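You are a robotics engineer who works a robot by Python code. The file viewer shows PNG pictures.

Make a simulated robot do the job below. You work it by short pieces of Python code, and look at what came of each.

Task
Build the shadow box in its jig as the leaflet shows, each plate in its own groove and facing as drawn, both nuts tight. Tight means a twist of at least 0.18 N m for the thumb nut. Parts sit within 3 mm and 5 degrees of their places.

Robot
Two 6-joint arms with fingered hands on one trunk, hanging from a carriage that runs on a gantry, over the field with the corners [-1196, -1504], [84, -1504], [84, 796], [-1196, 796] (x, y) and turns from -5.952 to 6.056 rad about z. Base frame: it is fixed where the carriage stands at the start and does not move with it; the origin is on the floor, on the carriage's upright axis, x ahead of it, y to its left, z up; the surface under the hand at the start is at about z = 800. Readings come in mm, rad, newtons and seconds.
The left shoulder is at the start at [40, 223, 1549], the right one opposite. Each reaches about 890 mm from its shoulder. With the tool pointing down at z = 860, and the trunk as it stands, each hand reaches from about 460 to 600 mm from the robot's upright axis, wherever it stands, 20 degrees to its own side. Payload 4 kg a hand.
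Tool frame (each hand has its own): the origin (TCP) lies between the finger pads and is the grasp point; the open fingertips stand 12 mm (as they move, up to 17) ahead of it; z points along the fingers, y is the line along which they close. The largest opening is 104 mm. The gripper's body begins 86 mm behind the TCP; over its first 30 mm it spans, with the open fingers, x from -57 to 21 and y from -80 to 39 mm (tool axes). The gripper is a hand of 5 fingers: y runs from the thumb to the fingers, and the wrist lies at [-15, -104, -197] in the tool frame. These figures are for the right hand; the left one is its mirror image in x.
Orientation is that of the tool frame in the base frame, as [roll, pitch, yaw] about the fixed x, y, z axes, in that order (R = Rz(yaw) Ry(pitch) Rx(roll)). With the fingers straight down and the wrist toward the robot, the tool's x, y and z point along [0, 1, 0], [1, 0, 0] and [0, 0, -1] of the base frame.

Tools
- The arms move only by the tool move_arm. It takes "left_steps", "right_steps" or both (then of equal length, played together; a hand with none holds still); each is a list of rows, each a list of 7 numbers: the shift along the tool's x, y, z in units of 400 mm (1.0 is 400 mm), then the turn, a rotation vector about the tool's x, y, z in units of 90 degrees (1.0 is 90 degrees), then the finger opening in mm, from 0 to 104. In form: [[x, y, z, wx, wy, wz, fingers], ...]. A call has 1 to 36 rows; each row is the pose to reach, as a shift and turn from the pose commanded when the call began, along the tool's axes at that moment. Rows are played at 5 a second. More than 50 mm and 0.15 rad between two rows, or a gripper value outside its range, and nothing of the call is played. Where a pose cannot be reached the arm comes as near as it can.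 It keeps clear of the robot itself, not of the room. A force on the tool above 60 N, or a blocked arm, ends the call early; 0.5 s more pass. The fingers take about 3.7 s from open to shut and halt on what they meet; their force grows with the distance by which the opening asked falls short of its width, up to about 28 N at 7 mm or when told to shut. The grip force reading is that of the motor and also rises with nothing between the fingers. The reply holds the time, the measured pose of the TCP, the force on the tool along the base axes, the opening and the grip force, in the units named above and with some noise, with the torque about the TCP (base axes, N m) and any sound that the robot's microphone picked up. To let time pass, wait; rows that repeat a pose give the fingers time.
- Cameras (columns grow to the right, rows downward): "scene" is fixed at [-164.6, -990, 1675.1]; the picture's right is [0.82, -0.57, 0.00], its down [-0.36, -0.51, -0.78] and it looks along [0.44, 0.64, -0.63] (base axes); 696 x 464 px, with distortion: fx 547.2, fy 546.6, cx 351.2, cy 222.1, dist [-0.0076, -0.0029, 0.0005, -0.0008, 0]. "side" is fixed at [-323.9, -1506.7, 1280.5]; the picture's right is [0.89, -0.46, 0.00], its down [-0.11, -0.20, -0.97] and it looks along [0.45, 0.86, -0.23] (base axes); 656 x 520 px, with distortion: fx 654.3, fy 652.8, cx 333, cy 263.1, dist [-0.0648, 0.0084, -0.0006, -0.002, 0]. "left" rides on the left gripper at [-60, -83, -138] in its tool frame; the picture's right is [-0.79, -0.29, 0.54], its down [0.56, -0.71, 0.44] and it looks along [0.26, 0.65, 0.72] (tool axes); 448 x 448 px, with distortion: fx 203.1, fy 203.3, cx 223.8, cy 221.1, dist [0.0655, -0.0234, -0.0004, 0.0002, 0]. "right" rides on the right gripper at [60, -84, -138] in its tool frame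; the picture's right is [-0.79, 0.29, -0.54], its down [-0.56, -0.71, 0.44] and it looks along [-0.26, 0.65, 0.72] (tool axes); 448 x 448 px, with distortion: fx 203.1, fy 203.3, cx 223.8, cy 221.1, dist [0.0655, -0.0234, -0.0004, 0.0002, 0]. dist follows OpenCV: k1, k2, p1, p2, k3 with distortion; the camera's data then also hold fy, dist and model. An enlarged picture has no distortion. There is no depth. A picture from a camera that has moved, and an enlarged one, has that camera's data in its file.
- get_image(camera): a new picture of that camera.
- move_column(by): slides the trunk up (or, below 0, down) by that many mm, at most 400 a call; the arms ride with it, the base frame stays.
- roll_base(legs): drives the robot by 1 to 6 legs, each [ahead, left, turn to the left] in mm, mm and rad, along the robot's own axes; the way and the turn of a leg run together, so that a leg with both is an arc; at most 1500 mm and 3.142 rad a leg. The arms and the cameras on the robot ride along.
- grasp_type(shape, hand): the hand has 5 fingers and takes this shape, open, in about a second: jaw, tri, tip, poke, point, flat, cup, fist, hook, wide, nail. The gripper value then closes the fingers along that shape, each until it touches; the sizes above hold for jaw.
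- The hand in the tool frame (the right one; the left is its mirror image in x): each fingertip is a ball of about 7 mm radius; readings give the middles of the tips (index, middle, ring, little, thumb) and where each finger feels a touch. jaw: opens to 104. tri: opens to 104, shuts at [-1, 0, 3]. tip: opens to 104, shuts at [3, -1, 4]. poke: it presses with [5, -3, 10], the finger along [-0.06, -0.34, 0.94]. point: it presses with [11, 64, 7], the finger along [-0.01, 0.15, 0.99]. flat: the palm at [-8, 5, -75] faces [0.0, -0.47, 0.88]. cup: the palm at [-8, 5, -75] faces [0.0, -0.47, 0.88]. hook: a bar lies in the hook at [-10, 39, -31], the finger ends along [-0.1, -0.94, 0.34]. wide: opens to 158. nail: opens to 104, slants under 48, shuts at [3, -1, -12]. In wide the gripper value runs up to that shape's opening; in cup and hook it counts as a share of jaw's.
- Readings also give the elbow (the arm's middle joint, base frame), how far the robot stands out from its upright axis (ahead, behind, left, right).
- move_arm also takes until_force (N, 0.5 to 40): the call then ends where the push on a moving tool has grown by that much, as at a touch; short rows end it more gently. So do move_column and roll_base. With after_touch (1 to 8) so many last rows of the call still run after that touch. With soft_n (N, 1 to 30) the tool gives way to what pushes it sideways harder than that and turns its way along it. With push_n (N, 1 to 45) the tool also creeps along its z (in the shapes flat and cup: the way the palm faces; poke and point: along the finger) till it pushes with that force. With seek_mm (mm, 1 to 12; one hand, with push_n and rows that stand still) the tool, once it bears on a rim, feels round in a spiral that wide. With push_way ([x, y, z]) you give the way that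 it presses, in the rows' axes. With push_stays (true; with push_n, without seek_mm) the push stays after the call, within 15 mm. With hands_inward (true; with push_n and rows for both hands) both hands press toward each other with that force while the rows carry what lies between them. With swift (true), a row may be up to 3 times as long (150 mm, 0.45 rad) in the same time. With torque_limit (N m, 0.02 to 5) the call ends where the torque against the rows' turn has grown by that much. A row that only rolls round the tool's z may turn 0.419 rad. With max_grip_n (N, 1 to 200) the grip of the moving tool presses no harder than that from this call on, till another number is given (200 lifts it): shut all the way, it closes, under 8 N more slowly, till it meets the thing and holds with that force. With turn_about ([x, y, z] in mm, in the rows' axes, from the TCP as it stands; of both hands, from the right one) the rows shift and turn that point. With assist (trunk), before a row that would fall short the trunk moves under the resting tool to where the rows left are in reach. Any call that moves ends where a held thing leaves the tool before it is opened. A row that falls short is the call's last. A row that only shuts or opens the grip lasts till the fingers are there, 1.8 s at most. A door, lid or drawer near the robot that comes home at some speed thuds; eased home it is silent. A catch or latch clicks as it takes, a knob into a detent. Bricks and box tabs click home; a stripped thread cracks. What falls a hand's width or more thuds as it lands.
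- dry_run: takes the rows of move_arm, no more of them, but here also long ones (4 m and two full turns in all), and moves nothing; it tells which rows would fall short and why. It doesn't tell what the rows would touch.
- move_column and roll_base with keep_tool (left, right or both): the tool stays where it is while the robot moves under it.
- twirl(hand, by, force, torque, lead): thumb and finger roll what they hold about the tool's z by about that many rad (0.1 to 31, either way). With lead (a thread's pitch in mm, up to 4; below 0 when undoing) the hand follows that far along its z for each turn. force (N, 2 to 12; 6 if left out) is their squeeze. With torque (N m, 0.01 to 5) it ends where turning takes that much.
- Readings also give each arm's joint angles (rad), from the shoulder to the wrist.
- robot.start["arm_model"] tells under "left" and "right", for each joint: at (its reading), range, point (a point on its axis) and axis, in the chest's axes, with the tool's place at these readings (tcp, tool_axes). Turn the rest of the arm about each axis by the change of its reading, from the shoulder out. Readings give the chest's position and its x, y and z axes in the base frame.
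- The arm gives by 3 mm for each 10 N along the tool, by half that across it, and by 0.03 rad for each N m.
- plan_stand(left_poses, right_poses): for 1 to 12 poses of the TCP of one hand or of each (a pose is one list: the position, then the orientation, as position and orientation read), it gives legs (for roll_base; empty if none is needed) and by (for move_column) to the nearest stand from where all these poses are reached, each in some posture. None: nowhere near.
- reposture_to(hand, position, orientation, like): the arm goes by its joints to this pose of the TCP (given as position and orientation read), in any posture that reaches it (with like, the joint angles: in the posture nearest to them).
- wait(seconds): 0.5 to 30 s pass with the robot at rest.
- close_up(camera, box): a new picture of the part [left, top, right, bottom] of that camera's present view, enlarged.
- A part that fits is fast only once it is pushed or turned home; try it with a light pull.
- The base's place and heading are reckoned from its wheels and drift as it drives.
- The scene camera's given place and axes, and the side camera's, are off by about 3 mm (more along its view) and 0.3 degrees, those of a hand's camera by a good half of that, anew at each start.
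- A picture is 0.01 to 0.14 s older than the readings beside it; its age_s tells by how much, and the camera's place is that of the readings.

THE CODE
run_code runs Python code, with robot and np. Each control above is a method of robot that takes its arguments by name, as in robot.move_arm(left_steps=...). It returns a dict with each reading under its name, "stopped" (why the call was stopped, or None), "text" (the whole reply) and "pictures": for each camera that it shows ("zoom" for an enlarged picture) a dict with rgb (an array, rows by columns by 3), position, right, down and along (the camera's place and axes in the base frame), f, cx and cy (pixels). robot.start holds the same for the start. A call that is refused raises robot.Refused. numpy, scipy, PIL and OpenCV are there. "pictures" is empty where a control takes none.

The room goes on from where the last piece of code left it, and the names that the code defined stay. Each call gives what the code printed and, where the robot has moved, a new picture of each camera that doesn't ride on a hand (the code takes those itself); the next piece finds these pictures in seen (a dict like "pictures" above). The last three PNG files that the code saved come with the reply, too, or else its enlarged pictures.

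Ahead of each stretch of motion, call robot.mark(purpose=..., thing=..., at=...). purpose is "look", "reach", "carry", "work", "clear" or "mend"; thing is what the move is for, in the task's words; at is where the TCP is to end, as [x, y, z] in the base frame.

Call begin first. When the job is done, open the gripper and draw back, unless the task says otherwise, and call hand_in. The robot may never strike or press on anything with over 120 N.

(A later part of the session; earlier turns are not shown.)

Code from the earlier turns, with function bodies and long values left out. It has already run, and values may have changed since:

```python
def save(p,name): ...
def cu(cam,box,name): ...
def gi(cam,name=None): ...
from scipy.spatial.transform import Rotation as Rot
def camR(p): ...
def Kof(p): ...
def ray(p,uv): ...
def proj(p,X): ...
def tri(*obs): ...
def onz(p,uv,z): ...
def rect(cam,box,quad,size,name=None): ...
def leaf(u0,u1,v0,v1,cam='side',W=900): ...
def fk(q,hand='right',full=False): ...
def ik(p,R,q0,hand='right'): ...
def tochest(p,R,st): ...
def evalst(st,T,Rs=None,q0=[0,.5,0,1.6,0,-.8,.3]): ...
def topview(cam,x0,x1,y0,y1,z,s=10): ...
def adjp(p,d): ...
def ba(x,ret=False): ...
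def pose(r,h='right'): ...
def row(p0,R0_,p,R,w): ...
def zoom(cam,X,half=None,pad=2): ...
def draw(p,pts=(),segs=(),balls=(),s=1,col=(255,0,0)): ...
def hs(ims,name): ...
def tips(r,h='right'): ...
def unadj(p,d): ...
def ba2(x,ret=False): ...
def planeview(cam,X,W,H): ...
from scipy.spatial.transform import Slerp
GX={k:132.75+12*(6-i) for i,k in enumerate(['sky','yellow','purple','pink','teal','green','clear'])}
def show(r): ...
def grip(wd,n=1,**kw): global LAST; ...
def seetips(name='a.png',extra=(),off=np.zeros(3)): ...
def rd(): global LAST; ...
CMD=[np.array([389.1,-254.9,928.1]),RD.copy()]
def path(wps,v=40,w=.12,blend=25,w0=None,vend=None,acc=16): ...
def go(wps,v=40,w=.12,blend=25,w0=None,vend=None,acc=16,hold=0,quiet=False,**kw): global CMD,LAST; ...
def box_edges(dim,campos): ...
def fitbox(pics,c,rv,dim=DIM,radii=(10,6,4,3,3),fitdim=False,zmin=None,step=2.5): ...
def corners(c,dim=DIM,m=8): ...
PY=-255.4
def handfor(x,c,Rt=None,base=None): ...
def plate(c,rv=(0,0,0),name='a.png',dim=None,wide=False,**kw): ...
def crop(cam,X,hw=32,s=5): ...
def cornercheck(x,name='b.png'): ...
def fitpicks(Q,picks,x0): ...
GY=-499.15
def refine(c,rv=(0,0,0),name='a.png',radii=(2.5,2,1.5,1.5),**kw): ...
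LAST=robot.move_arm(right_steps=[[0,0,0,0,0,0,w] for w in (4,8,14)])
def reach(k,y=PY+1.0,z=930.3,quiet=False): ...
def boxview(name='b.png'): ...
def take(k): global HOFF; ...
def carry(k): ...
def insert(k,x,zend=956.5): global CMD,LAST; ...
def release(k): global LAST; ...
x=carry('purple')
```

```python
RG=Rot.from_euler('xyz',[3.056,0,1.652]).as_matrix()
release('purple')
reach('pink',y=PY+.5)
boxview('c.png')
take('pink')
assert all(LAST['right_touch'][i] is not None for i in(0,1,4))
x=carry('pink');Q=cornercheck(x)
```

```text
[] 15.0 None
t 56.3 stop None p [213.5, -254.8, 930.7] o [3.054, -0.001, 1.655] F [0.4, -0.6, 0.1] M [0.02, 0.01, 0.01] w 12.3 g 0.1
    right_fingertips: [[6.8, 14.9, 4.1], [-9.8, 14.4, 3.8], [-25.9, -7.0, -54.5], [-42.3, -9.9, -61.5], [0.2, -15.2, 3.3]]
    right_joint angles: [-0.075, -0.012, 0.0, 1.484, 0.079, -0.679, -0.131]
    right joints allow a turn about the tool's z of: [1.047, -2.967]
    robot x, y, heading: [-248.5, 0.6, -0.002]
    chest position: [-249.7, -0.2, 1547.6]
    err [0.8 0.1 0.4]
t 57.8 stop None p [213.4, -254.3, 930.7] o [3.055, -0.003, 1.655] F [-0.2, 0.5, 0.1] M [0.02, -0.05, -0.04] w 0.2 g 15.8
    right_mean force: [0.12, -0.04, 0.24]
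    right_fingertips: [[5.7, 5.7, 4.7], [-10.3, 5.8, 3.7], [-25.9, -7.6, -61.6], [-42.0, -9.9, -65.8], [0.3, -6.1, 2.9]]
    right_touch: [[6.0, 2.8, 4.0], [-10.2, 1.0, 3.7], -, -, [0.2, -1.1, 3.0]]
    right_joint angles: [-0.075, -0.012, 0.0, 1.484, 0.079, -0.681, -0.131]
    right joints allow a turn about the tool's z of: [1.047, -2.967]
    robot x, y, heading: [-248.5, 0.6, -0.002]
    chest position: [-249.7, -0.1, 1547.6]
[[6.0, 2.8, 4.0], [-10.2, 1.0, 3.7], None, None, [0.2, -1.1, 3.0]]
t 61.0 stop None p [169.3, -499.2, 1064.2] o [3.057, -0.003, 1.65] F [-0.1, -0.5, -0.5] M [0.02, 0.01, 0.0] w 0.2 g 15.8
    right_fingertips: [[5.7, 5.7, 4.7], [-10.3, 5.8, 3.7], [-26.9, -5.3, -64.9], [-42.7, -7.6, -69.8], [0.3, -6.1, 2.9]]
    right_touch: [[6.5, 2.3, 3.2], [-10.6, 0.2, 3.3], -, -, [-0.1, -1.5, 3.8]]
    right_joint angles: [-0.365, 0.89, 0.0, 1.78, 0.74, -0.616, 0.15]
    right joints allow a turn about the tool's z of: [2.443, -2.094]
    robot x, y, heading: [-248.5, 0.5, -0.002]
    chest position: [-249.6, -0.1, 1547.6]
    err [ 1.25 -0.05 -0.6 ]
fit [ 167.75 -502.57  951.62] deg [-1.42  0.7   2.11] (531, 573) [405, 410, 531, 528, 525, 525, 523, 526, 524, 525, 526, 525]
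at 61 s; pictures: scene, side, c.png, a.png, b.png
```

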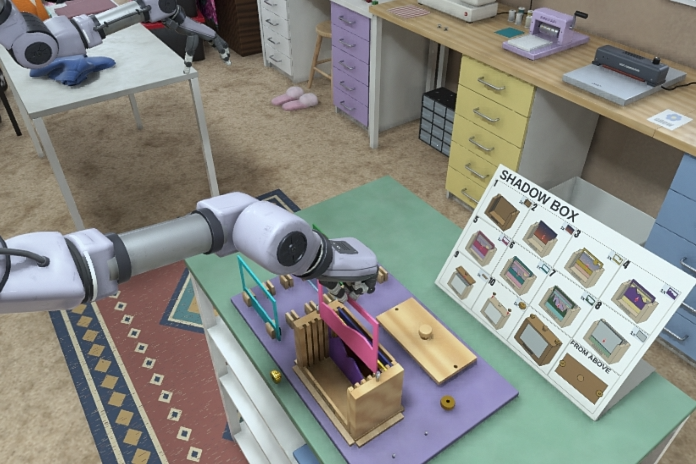

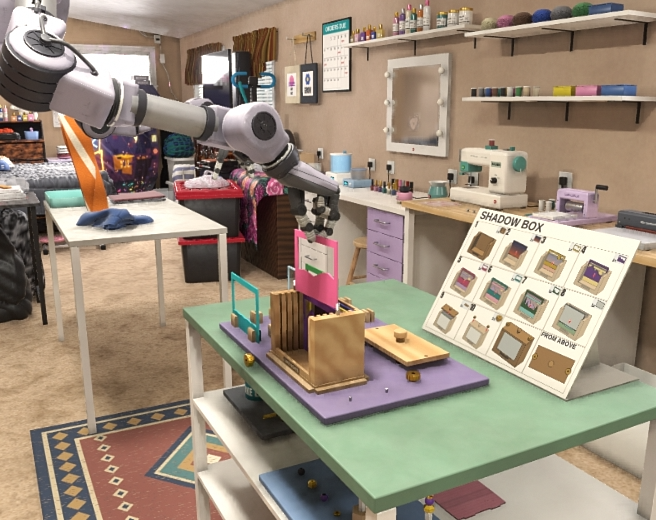

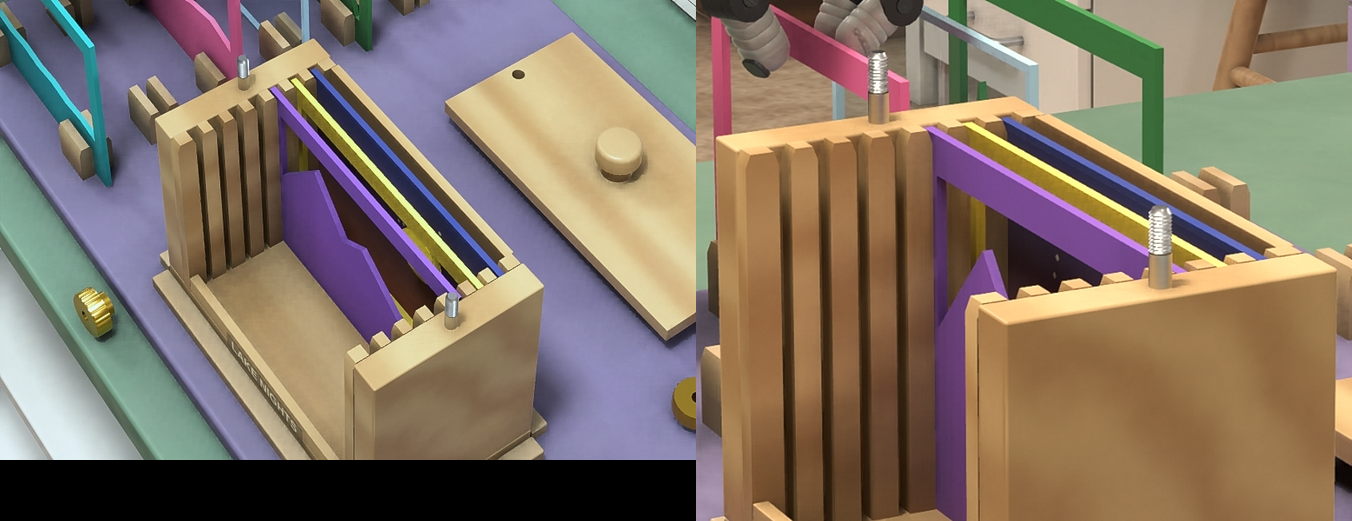

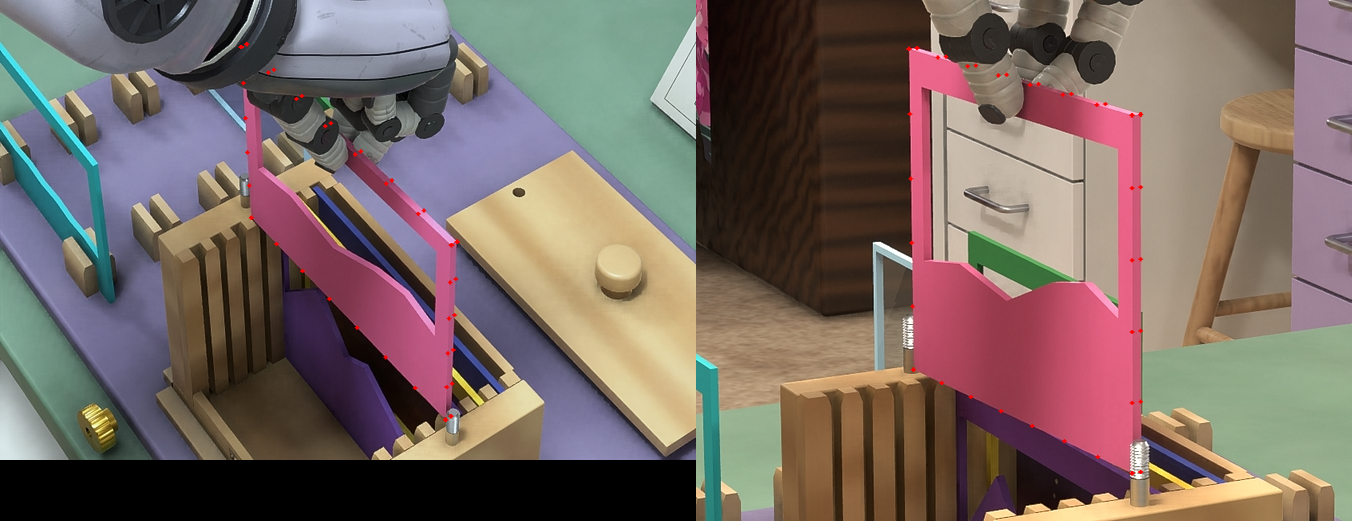

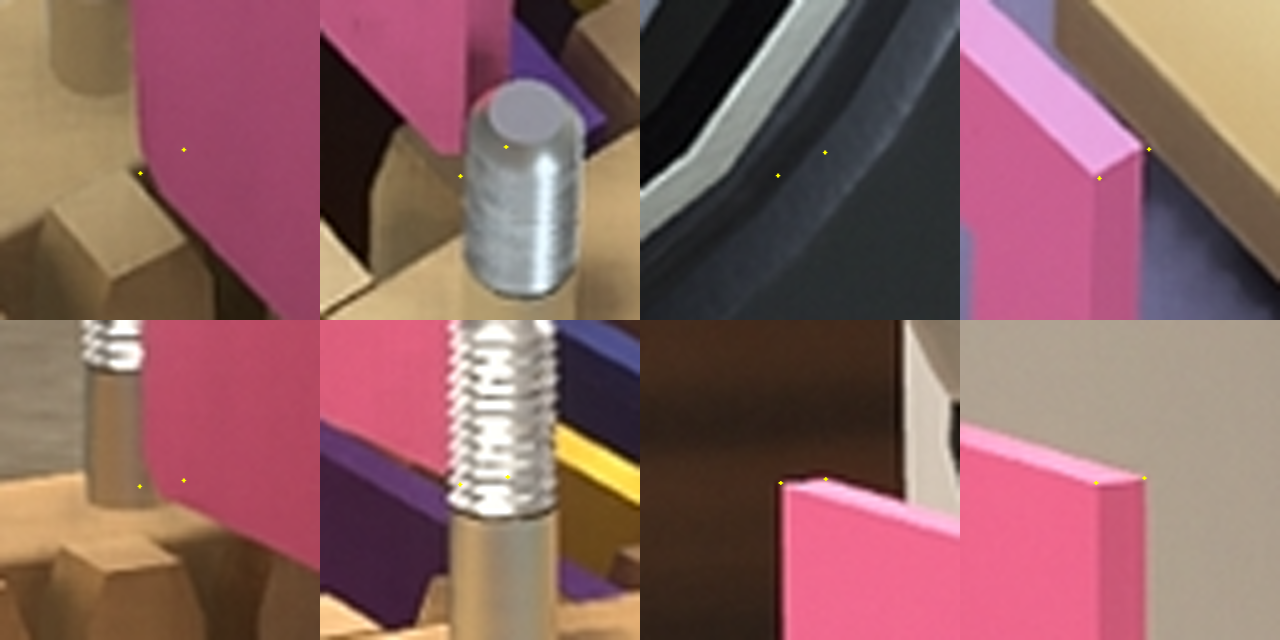

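```python
def align(k,x):
    pm,Rm=pose(LAST)
    p,R=handfor(x,[GX[k],GY,947.5],base=[(CMD[0]+pm)/2-[.3,0,0],CMD[1]])
    go([(p,R,0)],v=8,w=.04,quiet=True)
    return plate([GX[k],GY,947.5])
def lined(k,x):
    e=abs(x[0]-GX[k])+abs(x[5]-.002)*77
    print('mouth error',e,x[1]-GY)
    return e<1.5 and abs(x[1]-GY)<1.6
def slide(k,x,zend=955.5):
    p=CMD[0]+.7*np.array([GX[k]-x[0],GY-x[1],0]);R=CMD[1]
    go([(p+[0,0,-2],R,0),([p[0],p[1],zend],R,0)],v=5,acc=3,vend=3,blend=1,until_force=5)
    return refine([GX[k],GY,LAST['right_position'][2]-HOFF-.5],zmin=948,radii=(4,3,2),name='b.png')
x=align('pink',x)
if lined('pink',x): y=slide('pink',x)
```

```text
fit [ 168.4  -498.54  946.94] deg [0.31 0.   1.17] (520, 565) [520, 519, 517, 518, 519, 518, 515, 520]
mouth error 1.765046613789623 0.6148418752660518
at 62 s; pictures: scene, side, a.png
```

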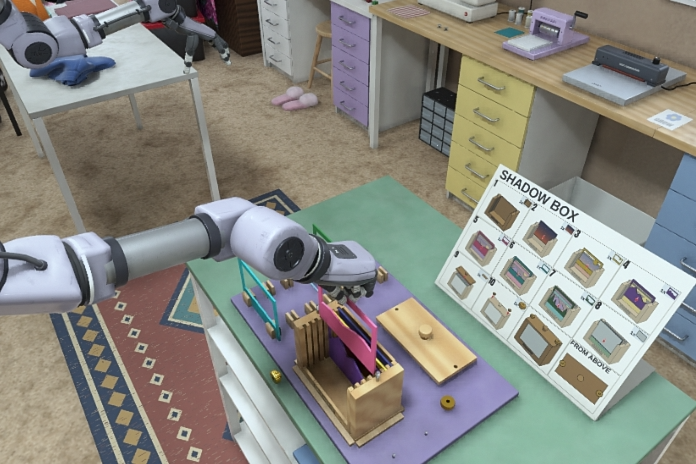

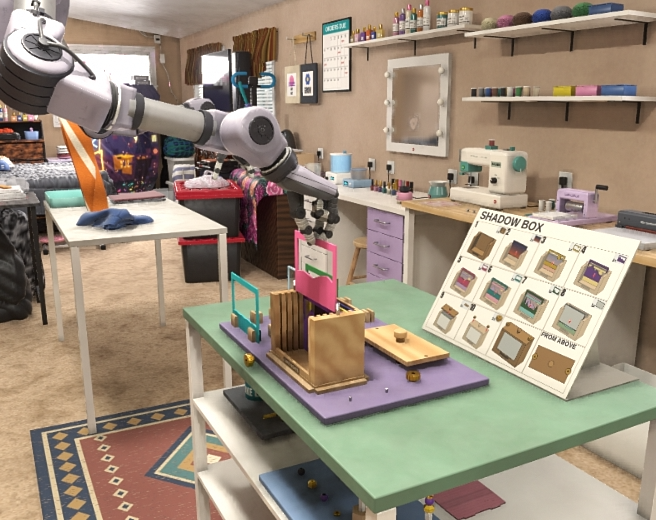

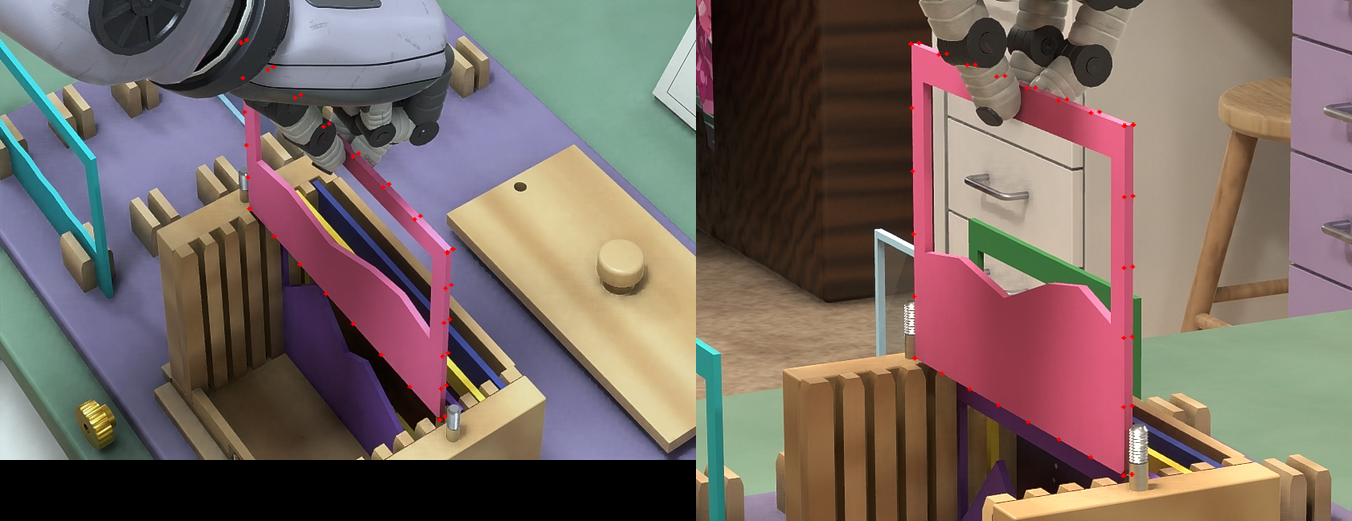

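```python
print(LAST['right_orientation'],Rot.from_matrix(CMD[1]).as_euler('xyz').round(3).tolist())
def insert(k,x,zend=955.5):
    global LAST,CMD
    pm,Rm=pose(LAST)
    p,R=handfor(x,[GX[k],GY,min(947,x[2]-1)],base=[(CMD[0]+pm)/2-[.3,0,0],CMD[1]])
    p0,R0_=CMD;sl=Slerp([0,1],Rot.from_matrix(np.array([R0_,R])))
    rows=[row(p0,R0_,p0+(p-p0)*[.6,.6,.3],sl(.6).as_matrix(),0),row(p0,R0_,p+[0,0,.5],R,0),row(p0,R0_,p-[0,0,1],R,0),row(p0,R0_,p-[0,0,4],R,0)]
    n=int(np.ceil((p[2]-4-zend)/4.9))
    rows+=[row(p0,R0_,[p[0],p[1],z],R,0) for z in np.linspace(p[2]-4,zend,n+1)[1:]]
    LAST=robot.move_arm(right_steps=rows,until_force=5);show(LAST)
    CMD=list(pose(LAST)) if LAST['stopped'] else [np.array([p[0],p[1],zend]),R]
    return refine([GX[k],GY,LAST['right_position'][2]-HOFF-.5],zmin=948,radii=(4,3,2),name='b.png')
y=insert('pink',x)
```

```text
[3.041, -0.022, 1.621] [3.042, -0.025, 1.617]
t 63.5 stop stopped in row 6 (right hand): the force on the tool changed by as much as was asked; the commanded pose now lies on the row's line, as far along as the tool got p [169.2, -499.8, 1054.2] o [3.041, -0.024, 1.598] F [0.5, 0.1, 0.3] M [0.01, 0.01, -0.02] w 0.2 g 16.5
    right_fingertips: [[5.7, 5.7, 4.7], [-11.0, 6.0, 4.3], [-27.0, -4.1, -64.4], [-42.9, -6.6, -70.9], [-0.4, -7.1, 2.7]]
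    right_touch: [[6.3, 0.8, 3.7], [-10.3, 1.2, 3.0], -, -, [-0.2, -1.5, 3.8]]
    right_joint angles: [-0.358, 0.846, 0.0, 1.754, 0.7, -0.595, 0.188]
    right joints allow a turn about the tool's z of: [2.618, -2.094]
    robot x, y, heading: [-248.5, 0.6, -0.002]
    chest position: [-249.6, -0.1, 1547.5]
    stopped in row 6 (right hand): the force on the tool changed by as much as was asked; the commanded pose now lies on the row's line, as far along as the tool got
[ 168.83 -497.72  940.59] [ 0.51 -0.08  0.54] (379, 419)
at 64 s; pictures: scene, side, b.png
```

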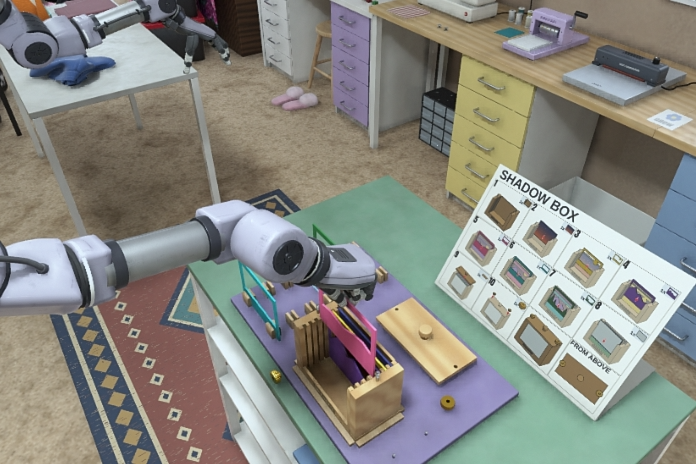

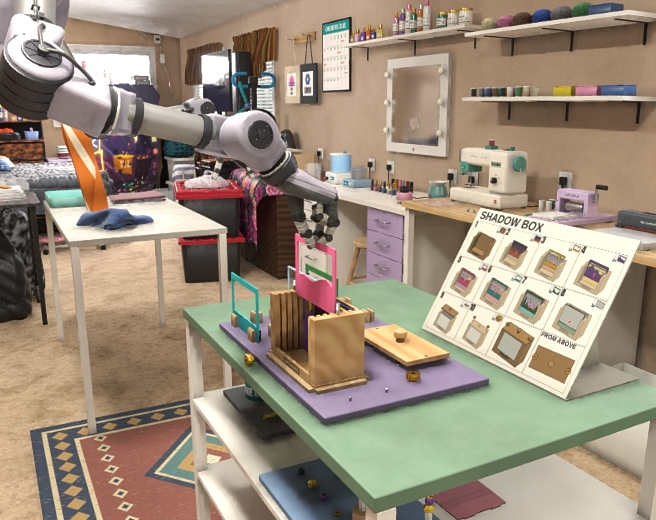

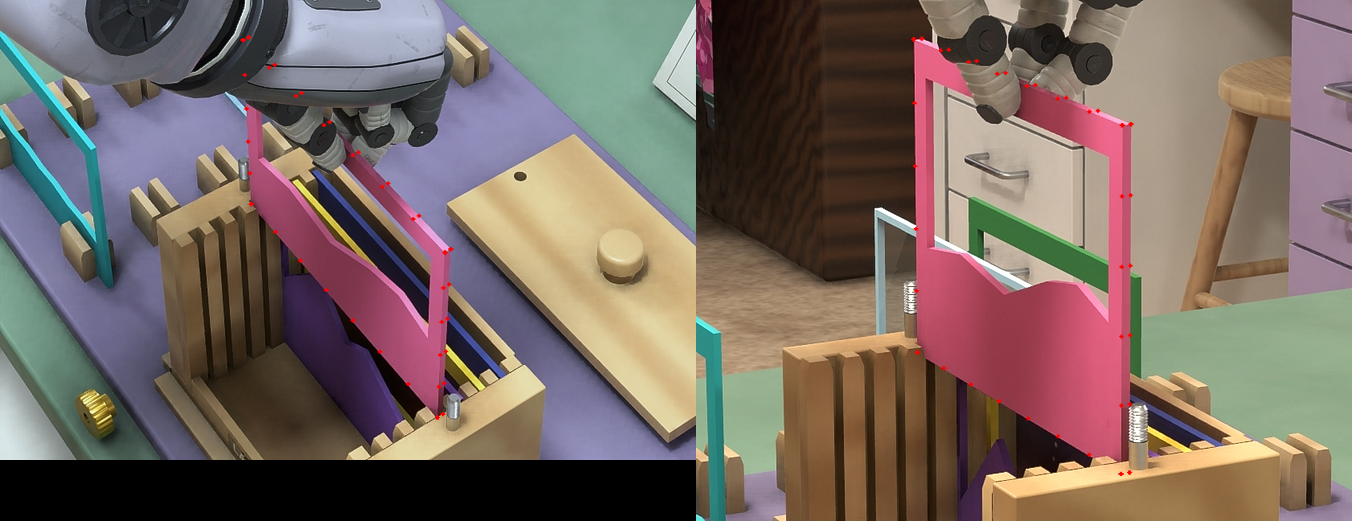

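```python
p=CMD[0]+[-.3,0,0];R=Rot.from_rotvec(np.radians([-.3,0,-.35])).as_matrix()@CMD[1]
go([(p+[0,0,-3],R,0),([p[0],p[1],955.5],R,0)],v=5,acc=3,vend=3,blend=1,until_force=5)
y=refine([GX['pink'],GY,LAST['right_position'][2]-HOFF-.5],zmin=948,radii=(4,3,2),name='b.png')
```

```text
t 68.2 stop None p [169.1, -498.4, 956.1] o [3.046, -0.018, 1.592] F [0.1, 0.2, 0.2] M [0.01, -0.01, 0.01] w 0.2 g 15.9
    right_fingertips: [[5.7, 5.7, 4.7], [-11.0, 6.0, 4.3], [-27.0, -4.1, -64.4], [-42.9, -6.6, -70.9], [-0.4, -7.1, 2.7]]
    right_touch: [[5.4, 0.8, 3.0], [-10.1, 0.6, 2.1], -, -, [0.2, -2.5, 4.3]]
    right_joint angles: [-0.188, 0.602, 0.0, 1.442, 0.771, -0.543, -0.188]
    right joints allow a turn about the tool's z of: [3.142, -1.571]
    robot x, y, heading: [-248.5, 0.6, -0.002]
    chest position: [-249.7, -0.2, 1547.6]
    err [0.2 1.4 0.6]
[ 168.6  -497.72  843.11] [ 0.22 -0.14  0.08] (174, 207)
at 68 s; pictures: scene, side, b.png
```

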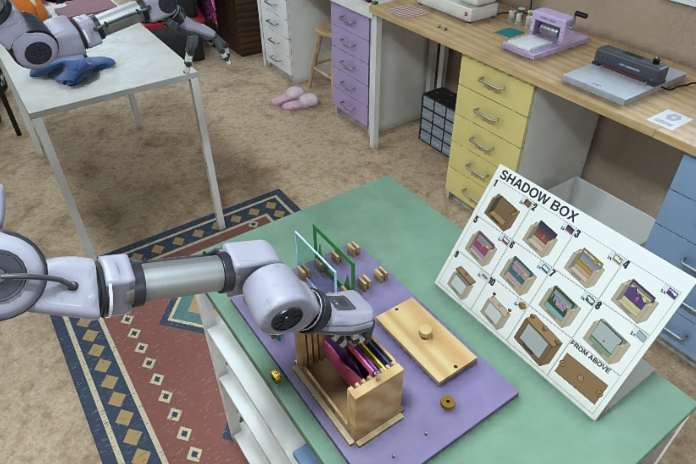

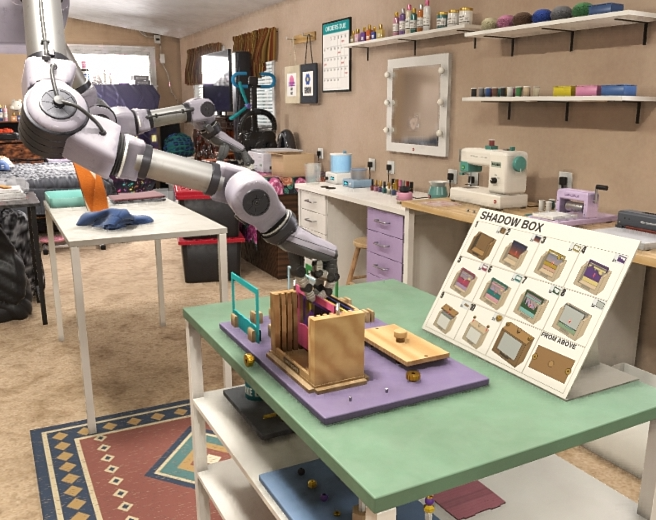

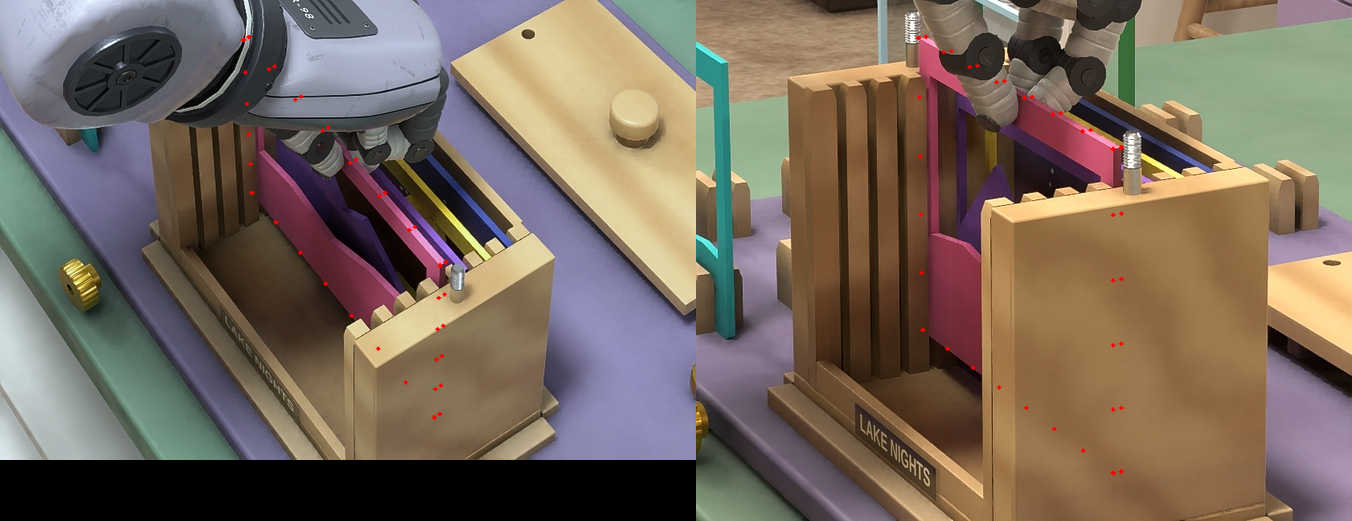

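```python
RG=Rot.from_euler('xyz',[3.052,0,1.64]).as_matrix()
release('pink')
reach('teal',y=PY+.5)
boxview('c.png')
take('teal')
assert all(LAST['right_touch'][i] is not None for i in(0,1,4))
x=carry('teal');Q=cornercheck(x)
```

```text
[] 13.9 None
t 72.9 stop None p [123.2, -253.5, 931.1] o [3.055, -0.001, 1.639] F [0.0, -0.8, -0.2] M [-0.01, 0.0, 0.0] w 13.8 g 0.1
    right_fingertips: [[6.6, 14.5, 4.3], [-9.7, 13.1, 3.5], [-25.9, -7.0, -56.4], [-41.7, -9.6, -62.1], [0.4, -11.8, 2.4]]
    right_joint angles: [-0.332, -0.026, 0.0, 1.703, 0.054, -0.641, -0.117]
    right joints allow a turn about the tool's z of: [0.698, -2.967]
    robot x, y, heading: [-248.5, 0.6, -0.002]
    chest position: [-249.7, -0.2, 1547.6]
    err [0.15 1.4  0.8 ]
t 74.6 stop None p [123.2, -253.6, 931.3] o [3.055, -0.001, 1.639] F [-0.2, -0.4, -0.5] M [-0.04, 0.0, 0.01] w 0.0 g 16.2
    right_mean force: [0.07, 0.04, 0.06]
    right_fingertips: [[6.4, 7.0, 2.6], [-9.8, 6.2, 4.2], [-25.9, -7.4, -60.4], [-41.5, -9.6, -66.4], [-0.3, -6.5, 2.0]]
    right_touch: [[5.8, 1.8, 3.4], [-9.8, 1.0, 2.8], -, -, [0.4, -1.0, 3.9]]
    right_joint angles: [-0.332, -0.026, 0.0, 1.703, 0.054, -0.641, -0.117]
    right joints allow a turn about the tool's z of: [0.698, -2.967]
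    robot x, y, heading: [-248.5, 0.5, -0.002]
    chest position: [-249.7, -0.2, 1547.6]
[[5.8, 1.8, 3.4], [-9.8, 1.0, 2.8], None, None, [0.4, -1.0, 3.9]]
t 77.8 stop None p [156.0, -496.9, 1065.4] o [3.055, -0.001, 1.639] F [0.4, 0.5, 0.1] M [0.01, 0.03, 0.05] w 0.0 g 16.3
    right_fingertips: [[6.4, 6.3, 4.2], [-9.6, 4.9, 4.1], [-27.2, -3.8, -65.4], [-43.4, -7.0, -70.8], [-0.3, -6.5, 2.0]]
    right_touch: [[6.6, 3.2, 2.4], [-10.3, 1.3, 2.4], -, -, [-0.8, -0.6, 3.0]]
    right_joint angles: [-0.435, 0.922, 0.0, 1.813, 0.686, -0.567, 0.237]
    right joints allow a turn about the tool's z of: [2.443, -2.094]
    robot x, y, heading: [-248.5, 0.6, -0.002]
    chest position: [-249.7, -0.1, 1547.6]
    err [-0.05  2.25  0.  ]
fit [ 154.88 -498.23  952.58] deg [-0.02  1.   -1.82] (537, 560) [374, 537, 537, 537, 537, 537, 537, 536, 537, 537, 537, 537]
at 78 s; pictures: scene, side, c.png, a.png, b.png
```

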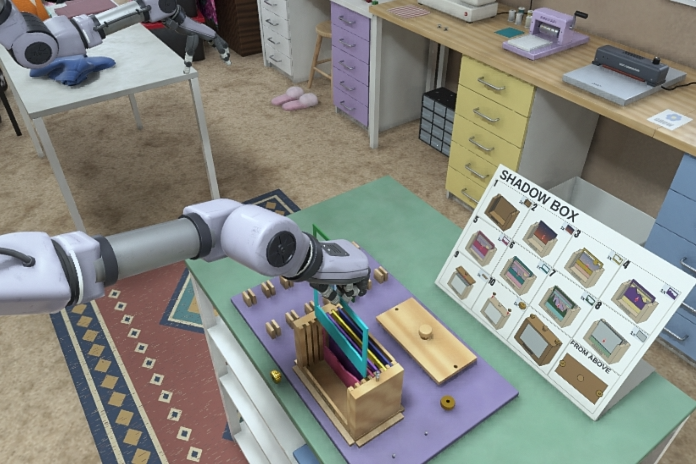

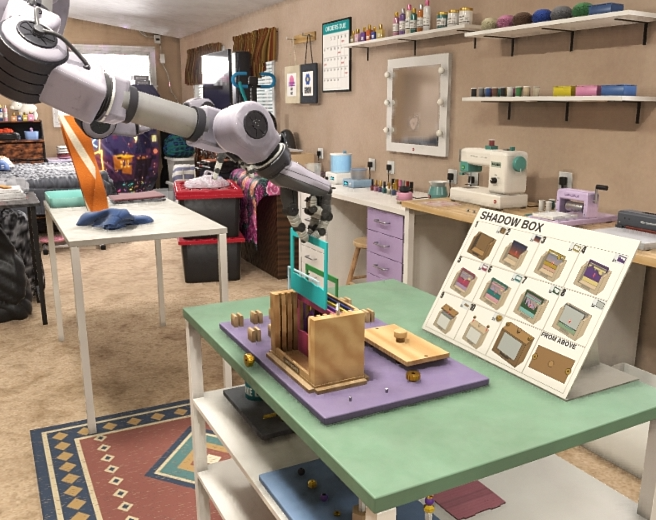

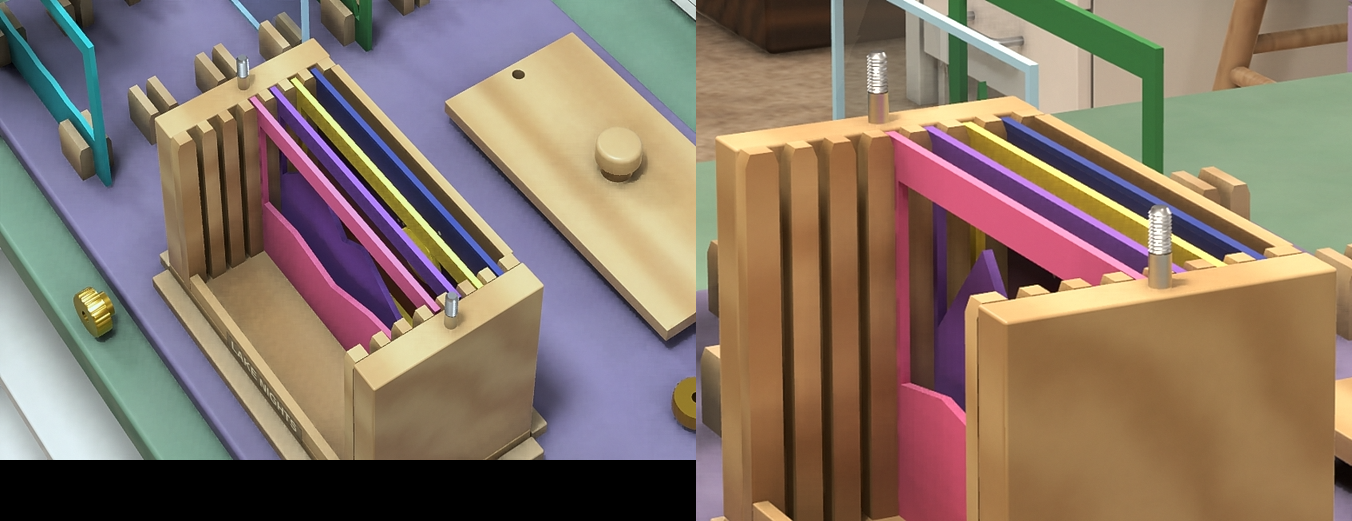

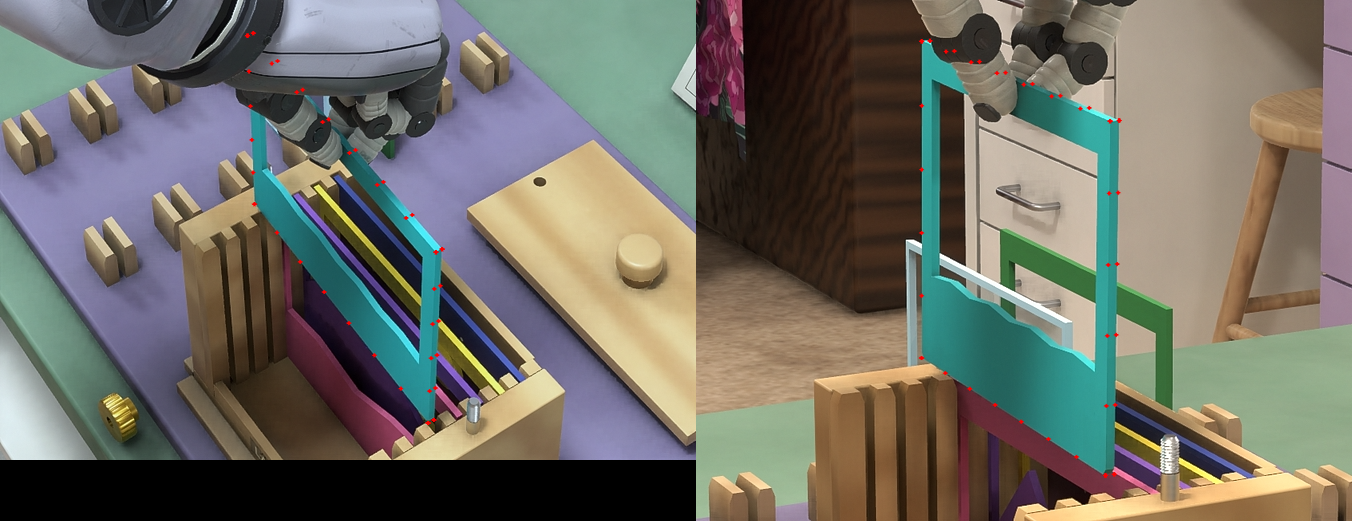

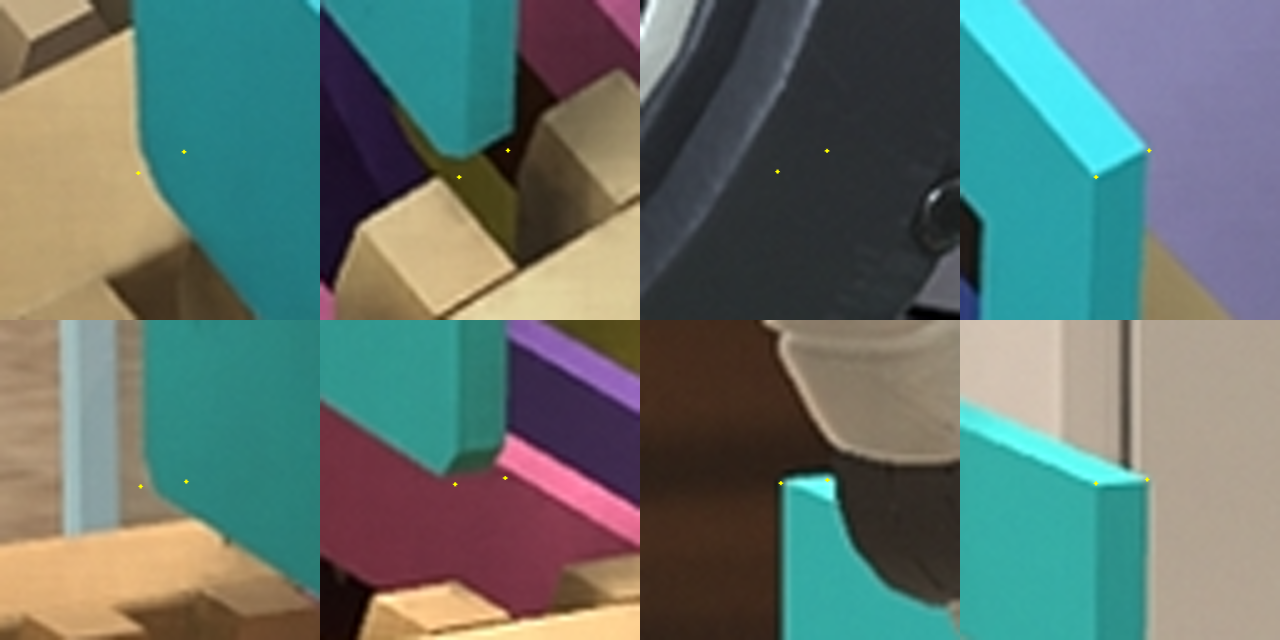

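```python
CMD[0]=CMD[0]+[0,1.3,.3]
x=align('teal',x)
if lined('teal',x): y=slide('teal',x)
```

```text
fit [ 156.14 -501.07  947.81] deg [-0.21 -0.09 -0.38] (539, 562) [539, 538, 538, 538, 538, 538, 539, 538]
mouth error 1.2700300477540267 -1.919247210325409
at 79 s; pictures: scene, side, a.png
```

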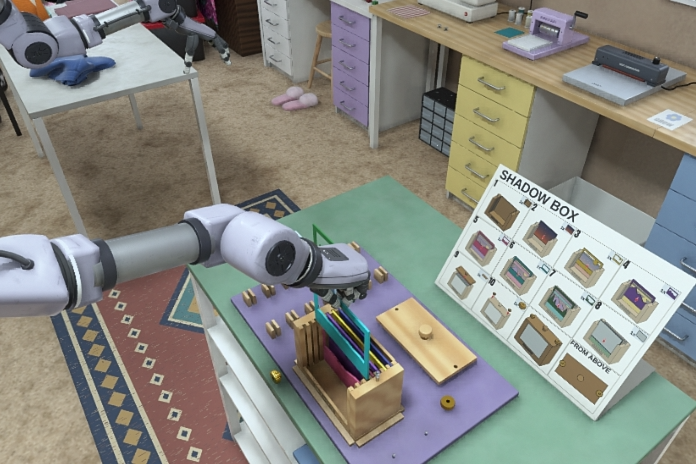

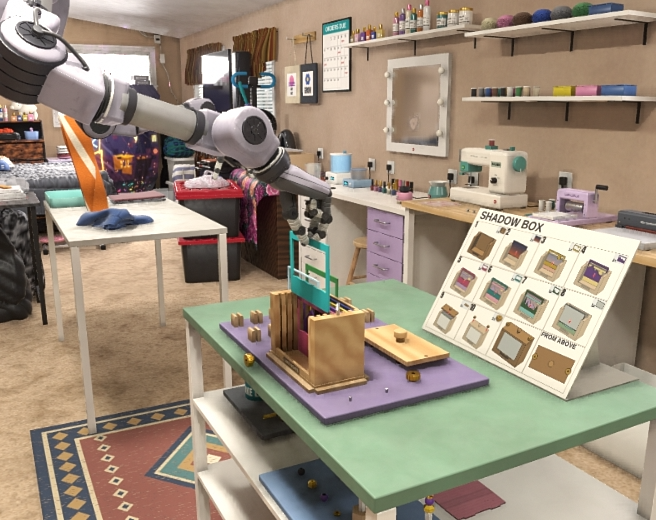

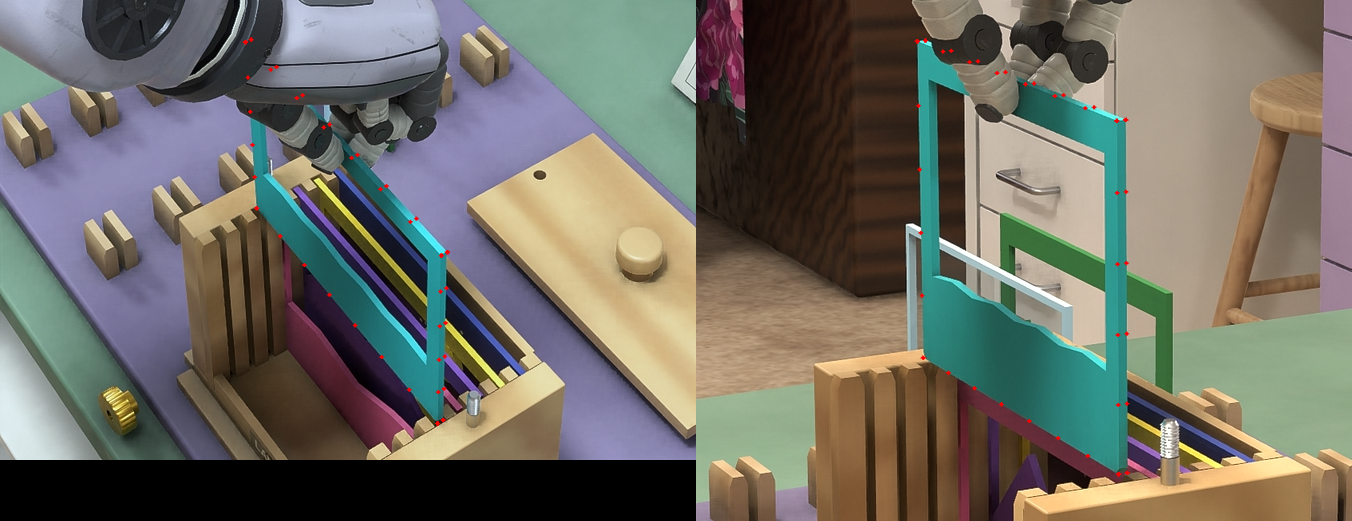

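```python
print(pose(LAST)[0]-CMD[0])
def slide(k,x,zend=955.5):
    p=CMD[0]+.7*np.array([GX[k]-x[0],GY-x[1],0]);R=Rot.from_rotvec([0,0,.8*(.002-x[5])]).as_matrix()@CMD[1]
    go([(p+[0,0,-1],R,0),([p[0],p[1],zend],R,0)],v=5,acc=1.7,vend=3,blend=.5,until_force=5)
    return refine([GX[k],GY,LAST['right_position'][2]-HOFF-.5],zmin=948,radii=(4,3,2),name='b.png')
y=slide('teal',x)
```

```text
[ 0.4  -0.49 -0.37]
t 83.7 stop None p [156.9, -495.9, 955.6] o [3.034, 0.003, 1.685] F [0.1, 0.2, 0.2] M [0.0, 0.02, -0.03] w 0.0 g 16.5
    right_fingertips: [[6.0, 7.4, 3.4], [-9.6, 4.9, 4.1], [-27.2, -3.8, -65.4], [-43.4, -7.0, -70.8], [0.1, -6.5, 3.4]]
    right_touch: [[7.4, 1.9, 2.6], [-8.6, 0.5, 3.2], -, -, [-1.5, -2.3, 3.6]]
    right_joint angles: [-0.23, 0.637, 0.0, 1.466, 0.892, -0.524, -0.337]
    right joints allow a turn about the tool's z of: [3.491, -1.745]
    robot x, y, heading: [-248.5, 0.5, -0.002]
    chest position: [-249.7, -0.2, 1547.6]
    err [0.87 1.27 0.1 ]
[ 156.92 -498.85  843.41] [-0.19 -0.52  0.16] (177, 206)
at 84 s; pictures: scene, side, b.png
```

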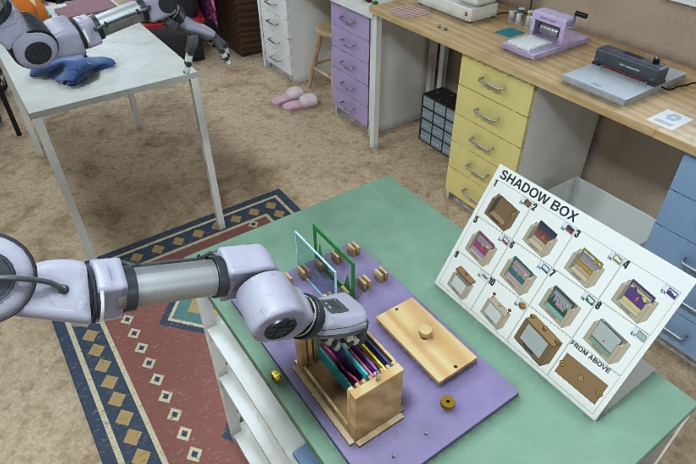

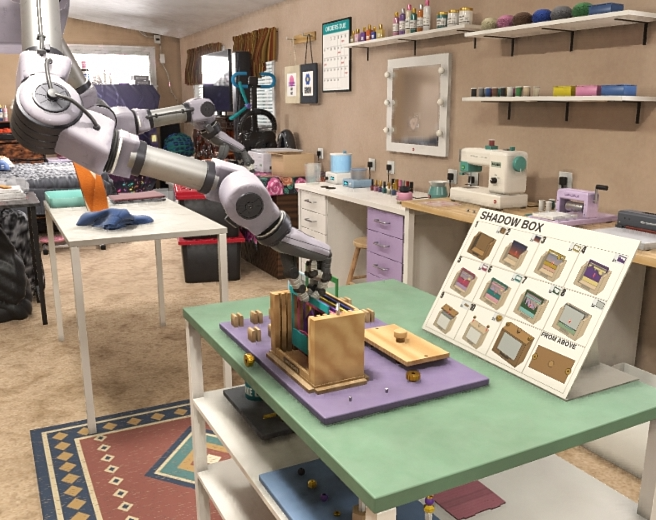

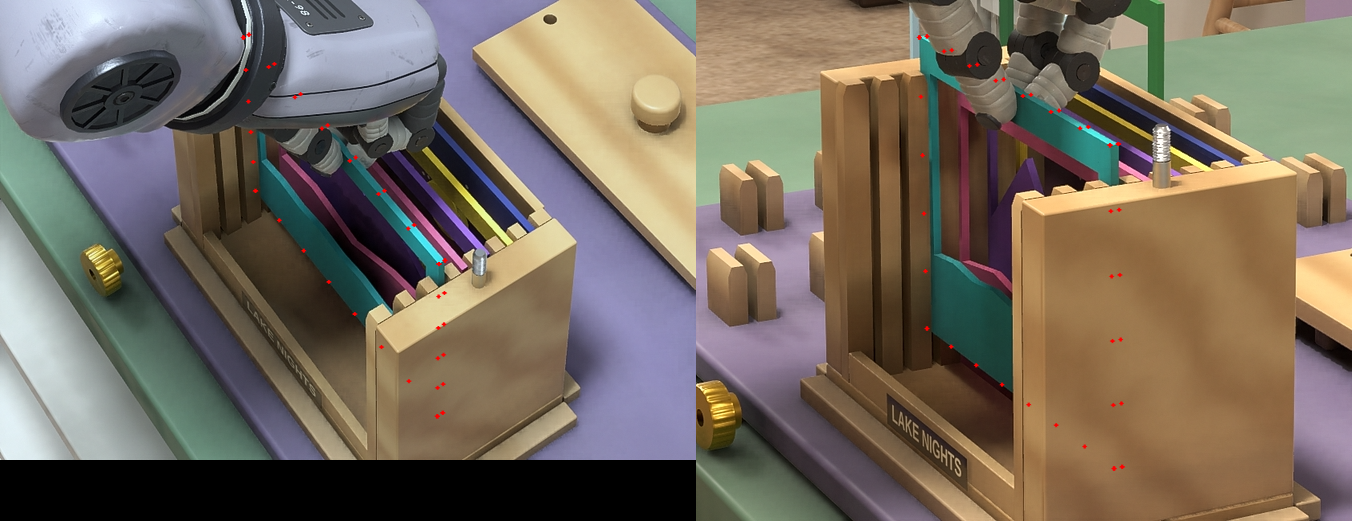

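```python
RG=Rot.from_euler('xyz',[3.05,0,1.65]).as_matrix()
release('teal')
reach('green',y=PY+.5)
boxview('c.png')
take('green')
assert all(LAST['right_touch'][i] is not None for i in(0,1,4))
x=carry('green');Q=cornercheck(x)
```

```text
[] 13.6 None
t 88.5 stop None p [301.1, -253.9, 928.7] o [3.056, 0.001, 1.648] F [0.1, -0.6, -0.5] M [-0.01, -0.01, 0.0] w 14.8 g 0.0
    right_fingertips: [[7.2, 15.3, 4.1], [-11.2, 13.9, 3.8], [-25.4, -6.6, -55.5], [-41.5, -10.4, -62.1], [-0.4, -14.5, 2.1]]
    right_joint angles: [0.195, -0.012, 0.0, 1.161, 0.066, -0.627, -0.117]
    right joints allow a turn about the tool's z of: [1.745, -1.222]
    robot x, y, heading: [-248.5, 0.6, -0.002]
    chest position: [-249.6, -0.2, 1547.6]
    err [-1.3  1.  -1.6]
t 89.6 stop None p [300.6, -253.8, 928.6] o [3.058, 0.001, 1.648] F [0.2, 0.5, -0.7] M [0.01, -0.01, -0.01] w 0.0 g 16.1
    right_mean force: [0.07, -0.02, 0.34]
    right_fingertips: [[6.0, 5.8, 4.8], [-9.2, 5.5, 3.6], [-26.0, -7.7, -57.5], [-42.3, -9.5, -62.9], [0.0, -7.8, 3.8]]
    right_touch: [[5.2, 0.8, 4.2], [-9.3, 0.0, 3.4], -, -, [-1.1, -2.1, 2.5]]
    right_joint angles: [0.194, -0.014, 0.0, 1.162, 0.066, -0.627, -0.115]
    right joints allow a turn about the tool's z of: [1.745, -1.222]
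    robot x, y, heading: [-248.5, 0.6, -0.002]
    chest position: [-249.7, -0.1, 1547.6]
[[5.2, 0.8, 4.2], [-9.3, 0.0, 3.4], None, None, [-1.1, -2.1, 2.5]]
t 93.0 stop None p [144.3, -499.6, 1062.2] o [3.056, -0.001, 1.648] F [0.0, 0.2, 0.1] M [0.0, -0.03, -0.01] w 0.0 g 15.9
    right_fingertips: [[6.6, 5.1, 4.1], [-9.2, 5.5, 3.6], [-27.1, -4.7, -65.1], [-43.5, -6.5, -69.9], [-0.6, -7.5, 1.7]]
    right_touch: [[6.4, 0.9, 4.0], [-10.3, -0.2, 2.3], -, -, [-0.7, -3.5, 2.3]]
    right_joint angles: [-0.492, 0.955, 0.0, 1.824, 0.674, -0.515, 0.276]
    right joints allow a turn about the tool's z of: [2.443, -2.094]
    robot x, y, heading: [-248.5, 0.5, -0.002]
    chest position: [-249.7, -0.1, 1547.6]
    err [ 0.25 -0.45 -0.5 ]
fit [ 140.41 -500.62  951.08] deg [-0.37  1.16  1.59] (517, 564) [303, 387, 515, 515, 515, 516, 517, 515, 515, 516, 515, 513]
at 93 s; pictures: scene, side, c.png, a.png, b.png
```

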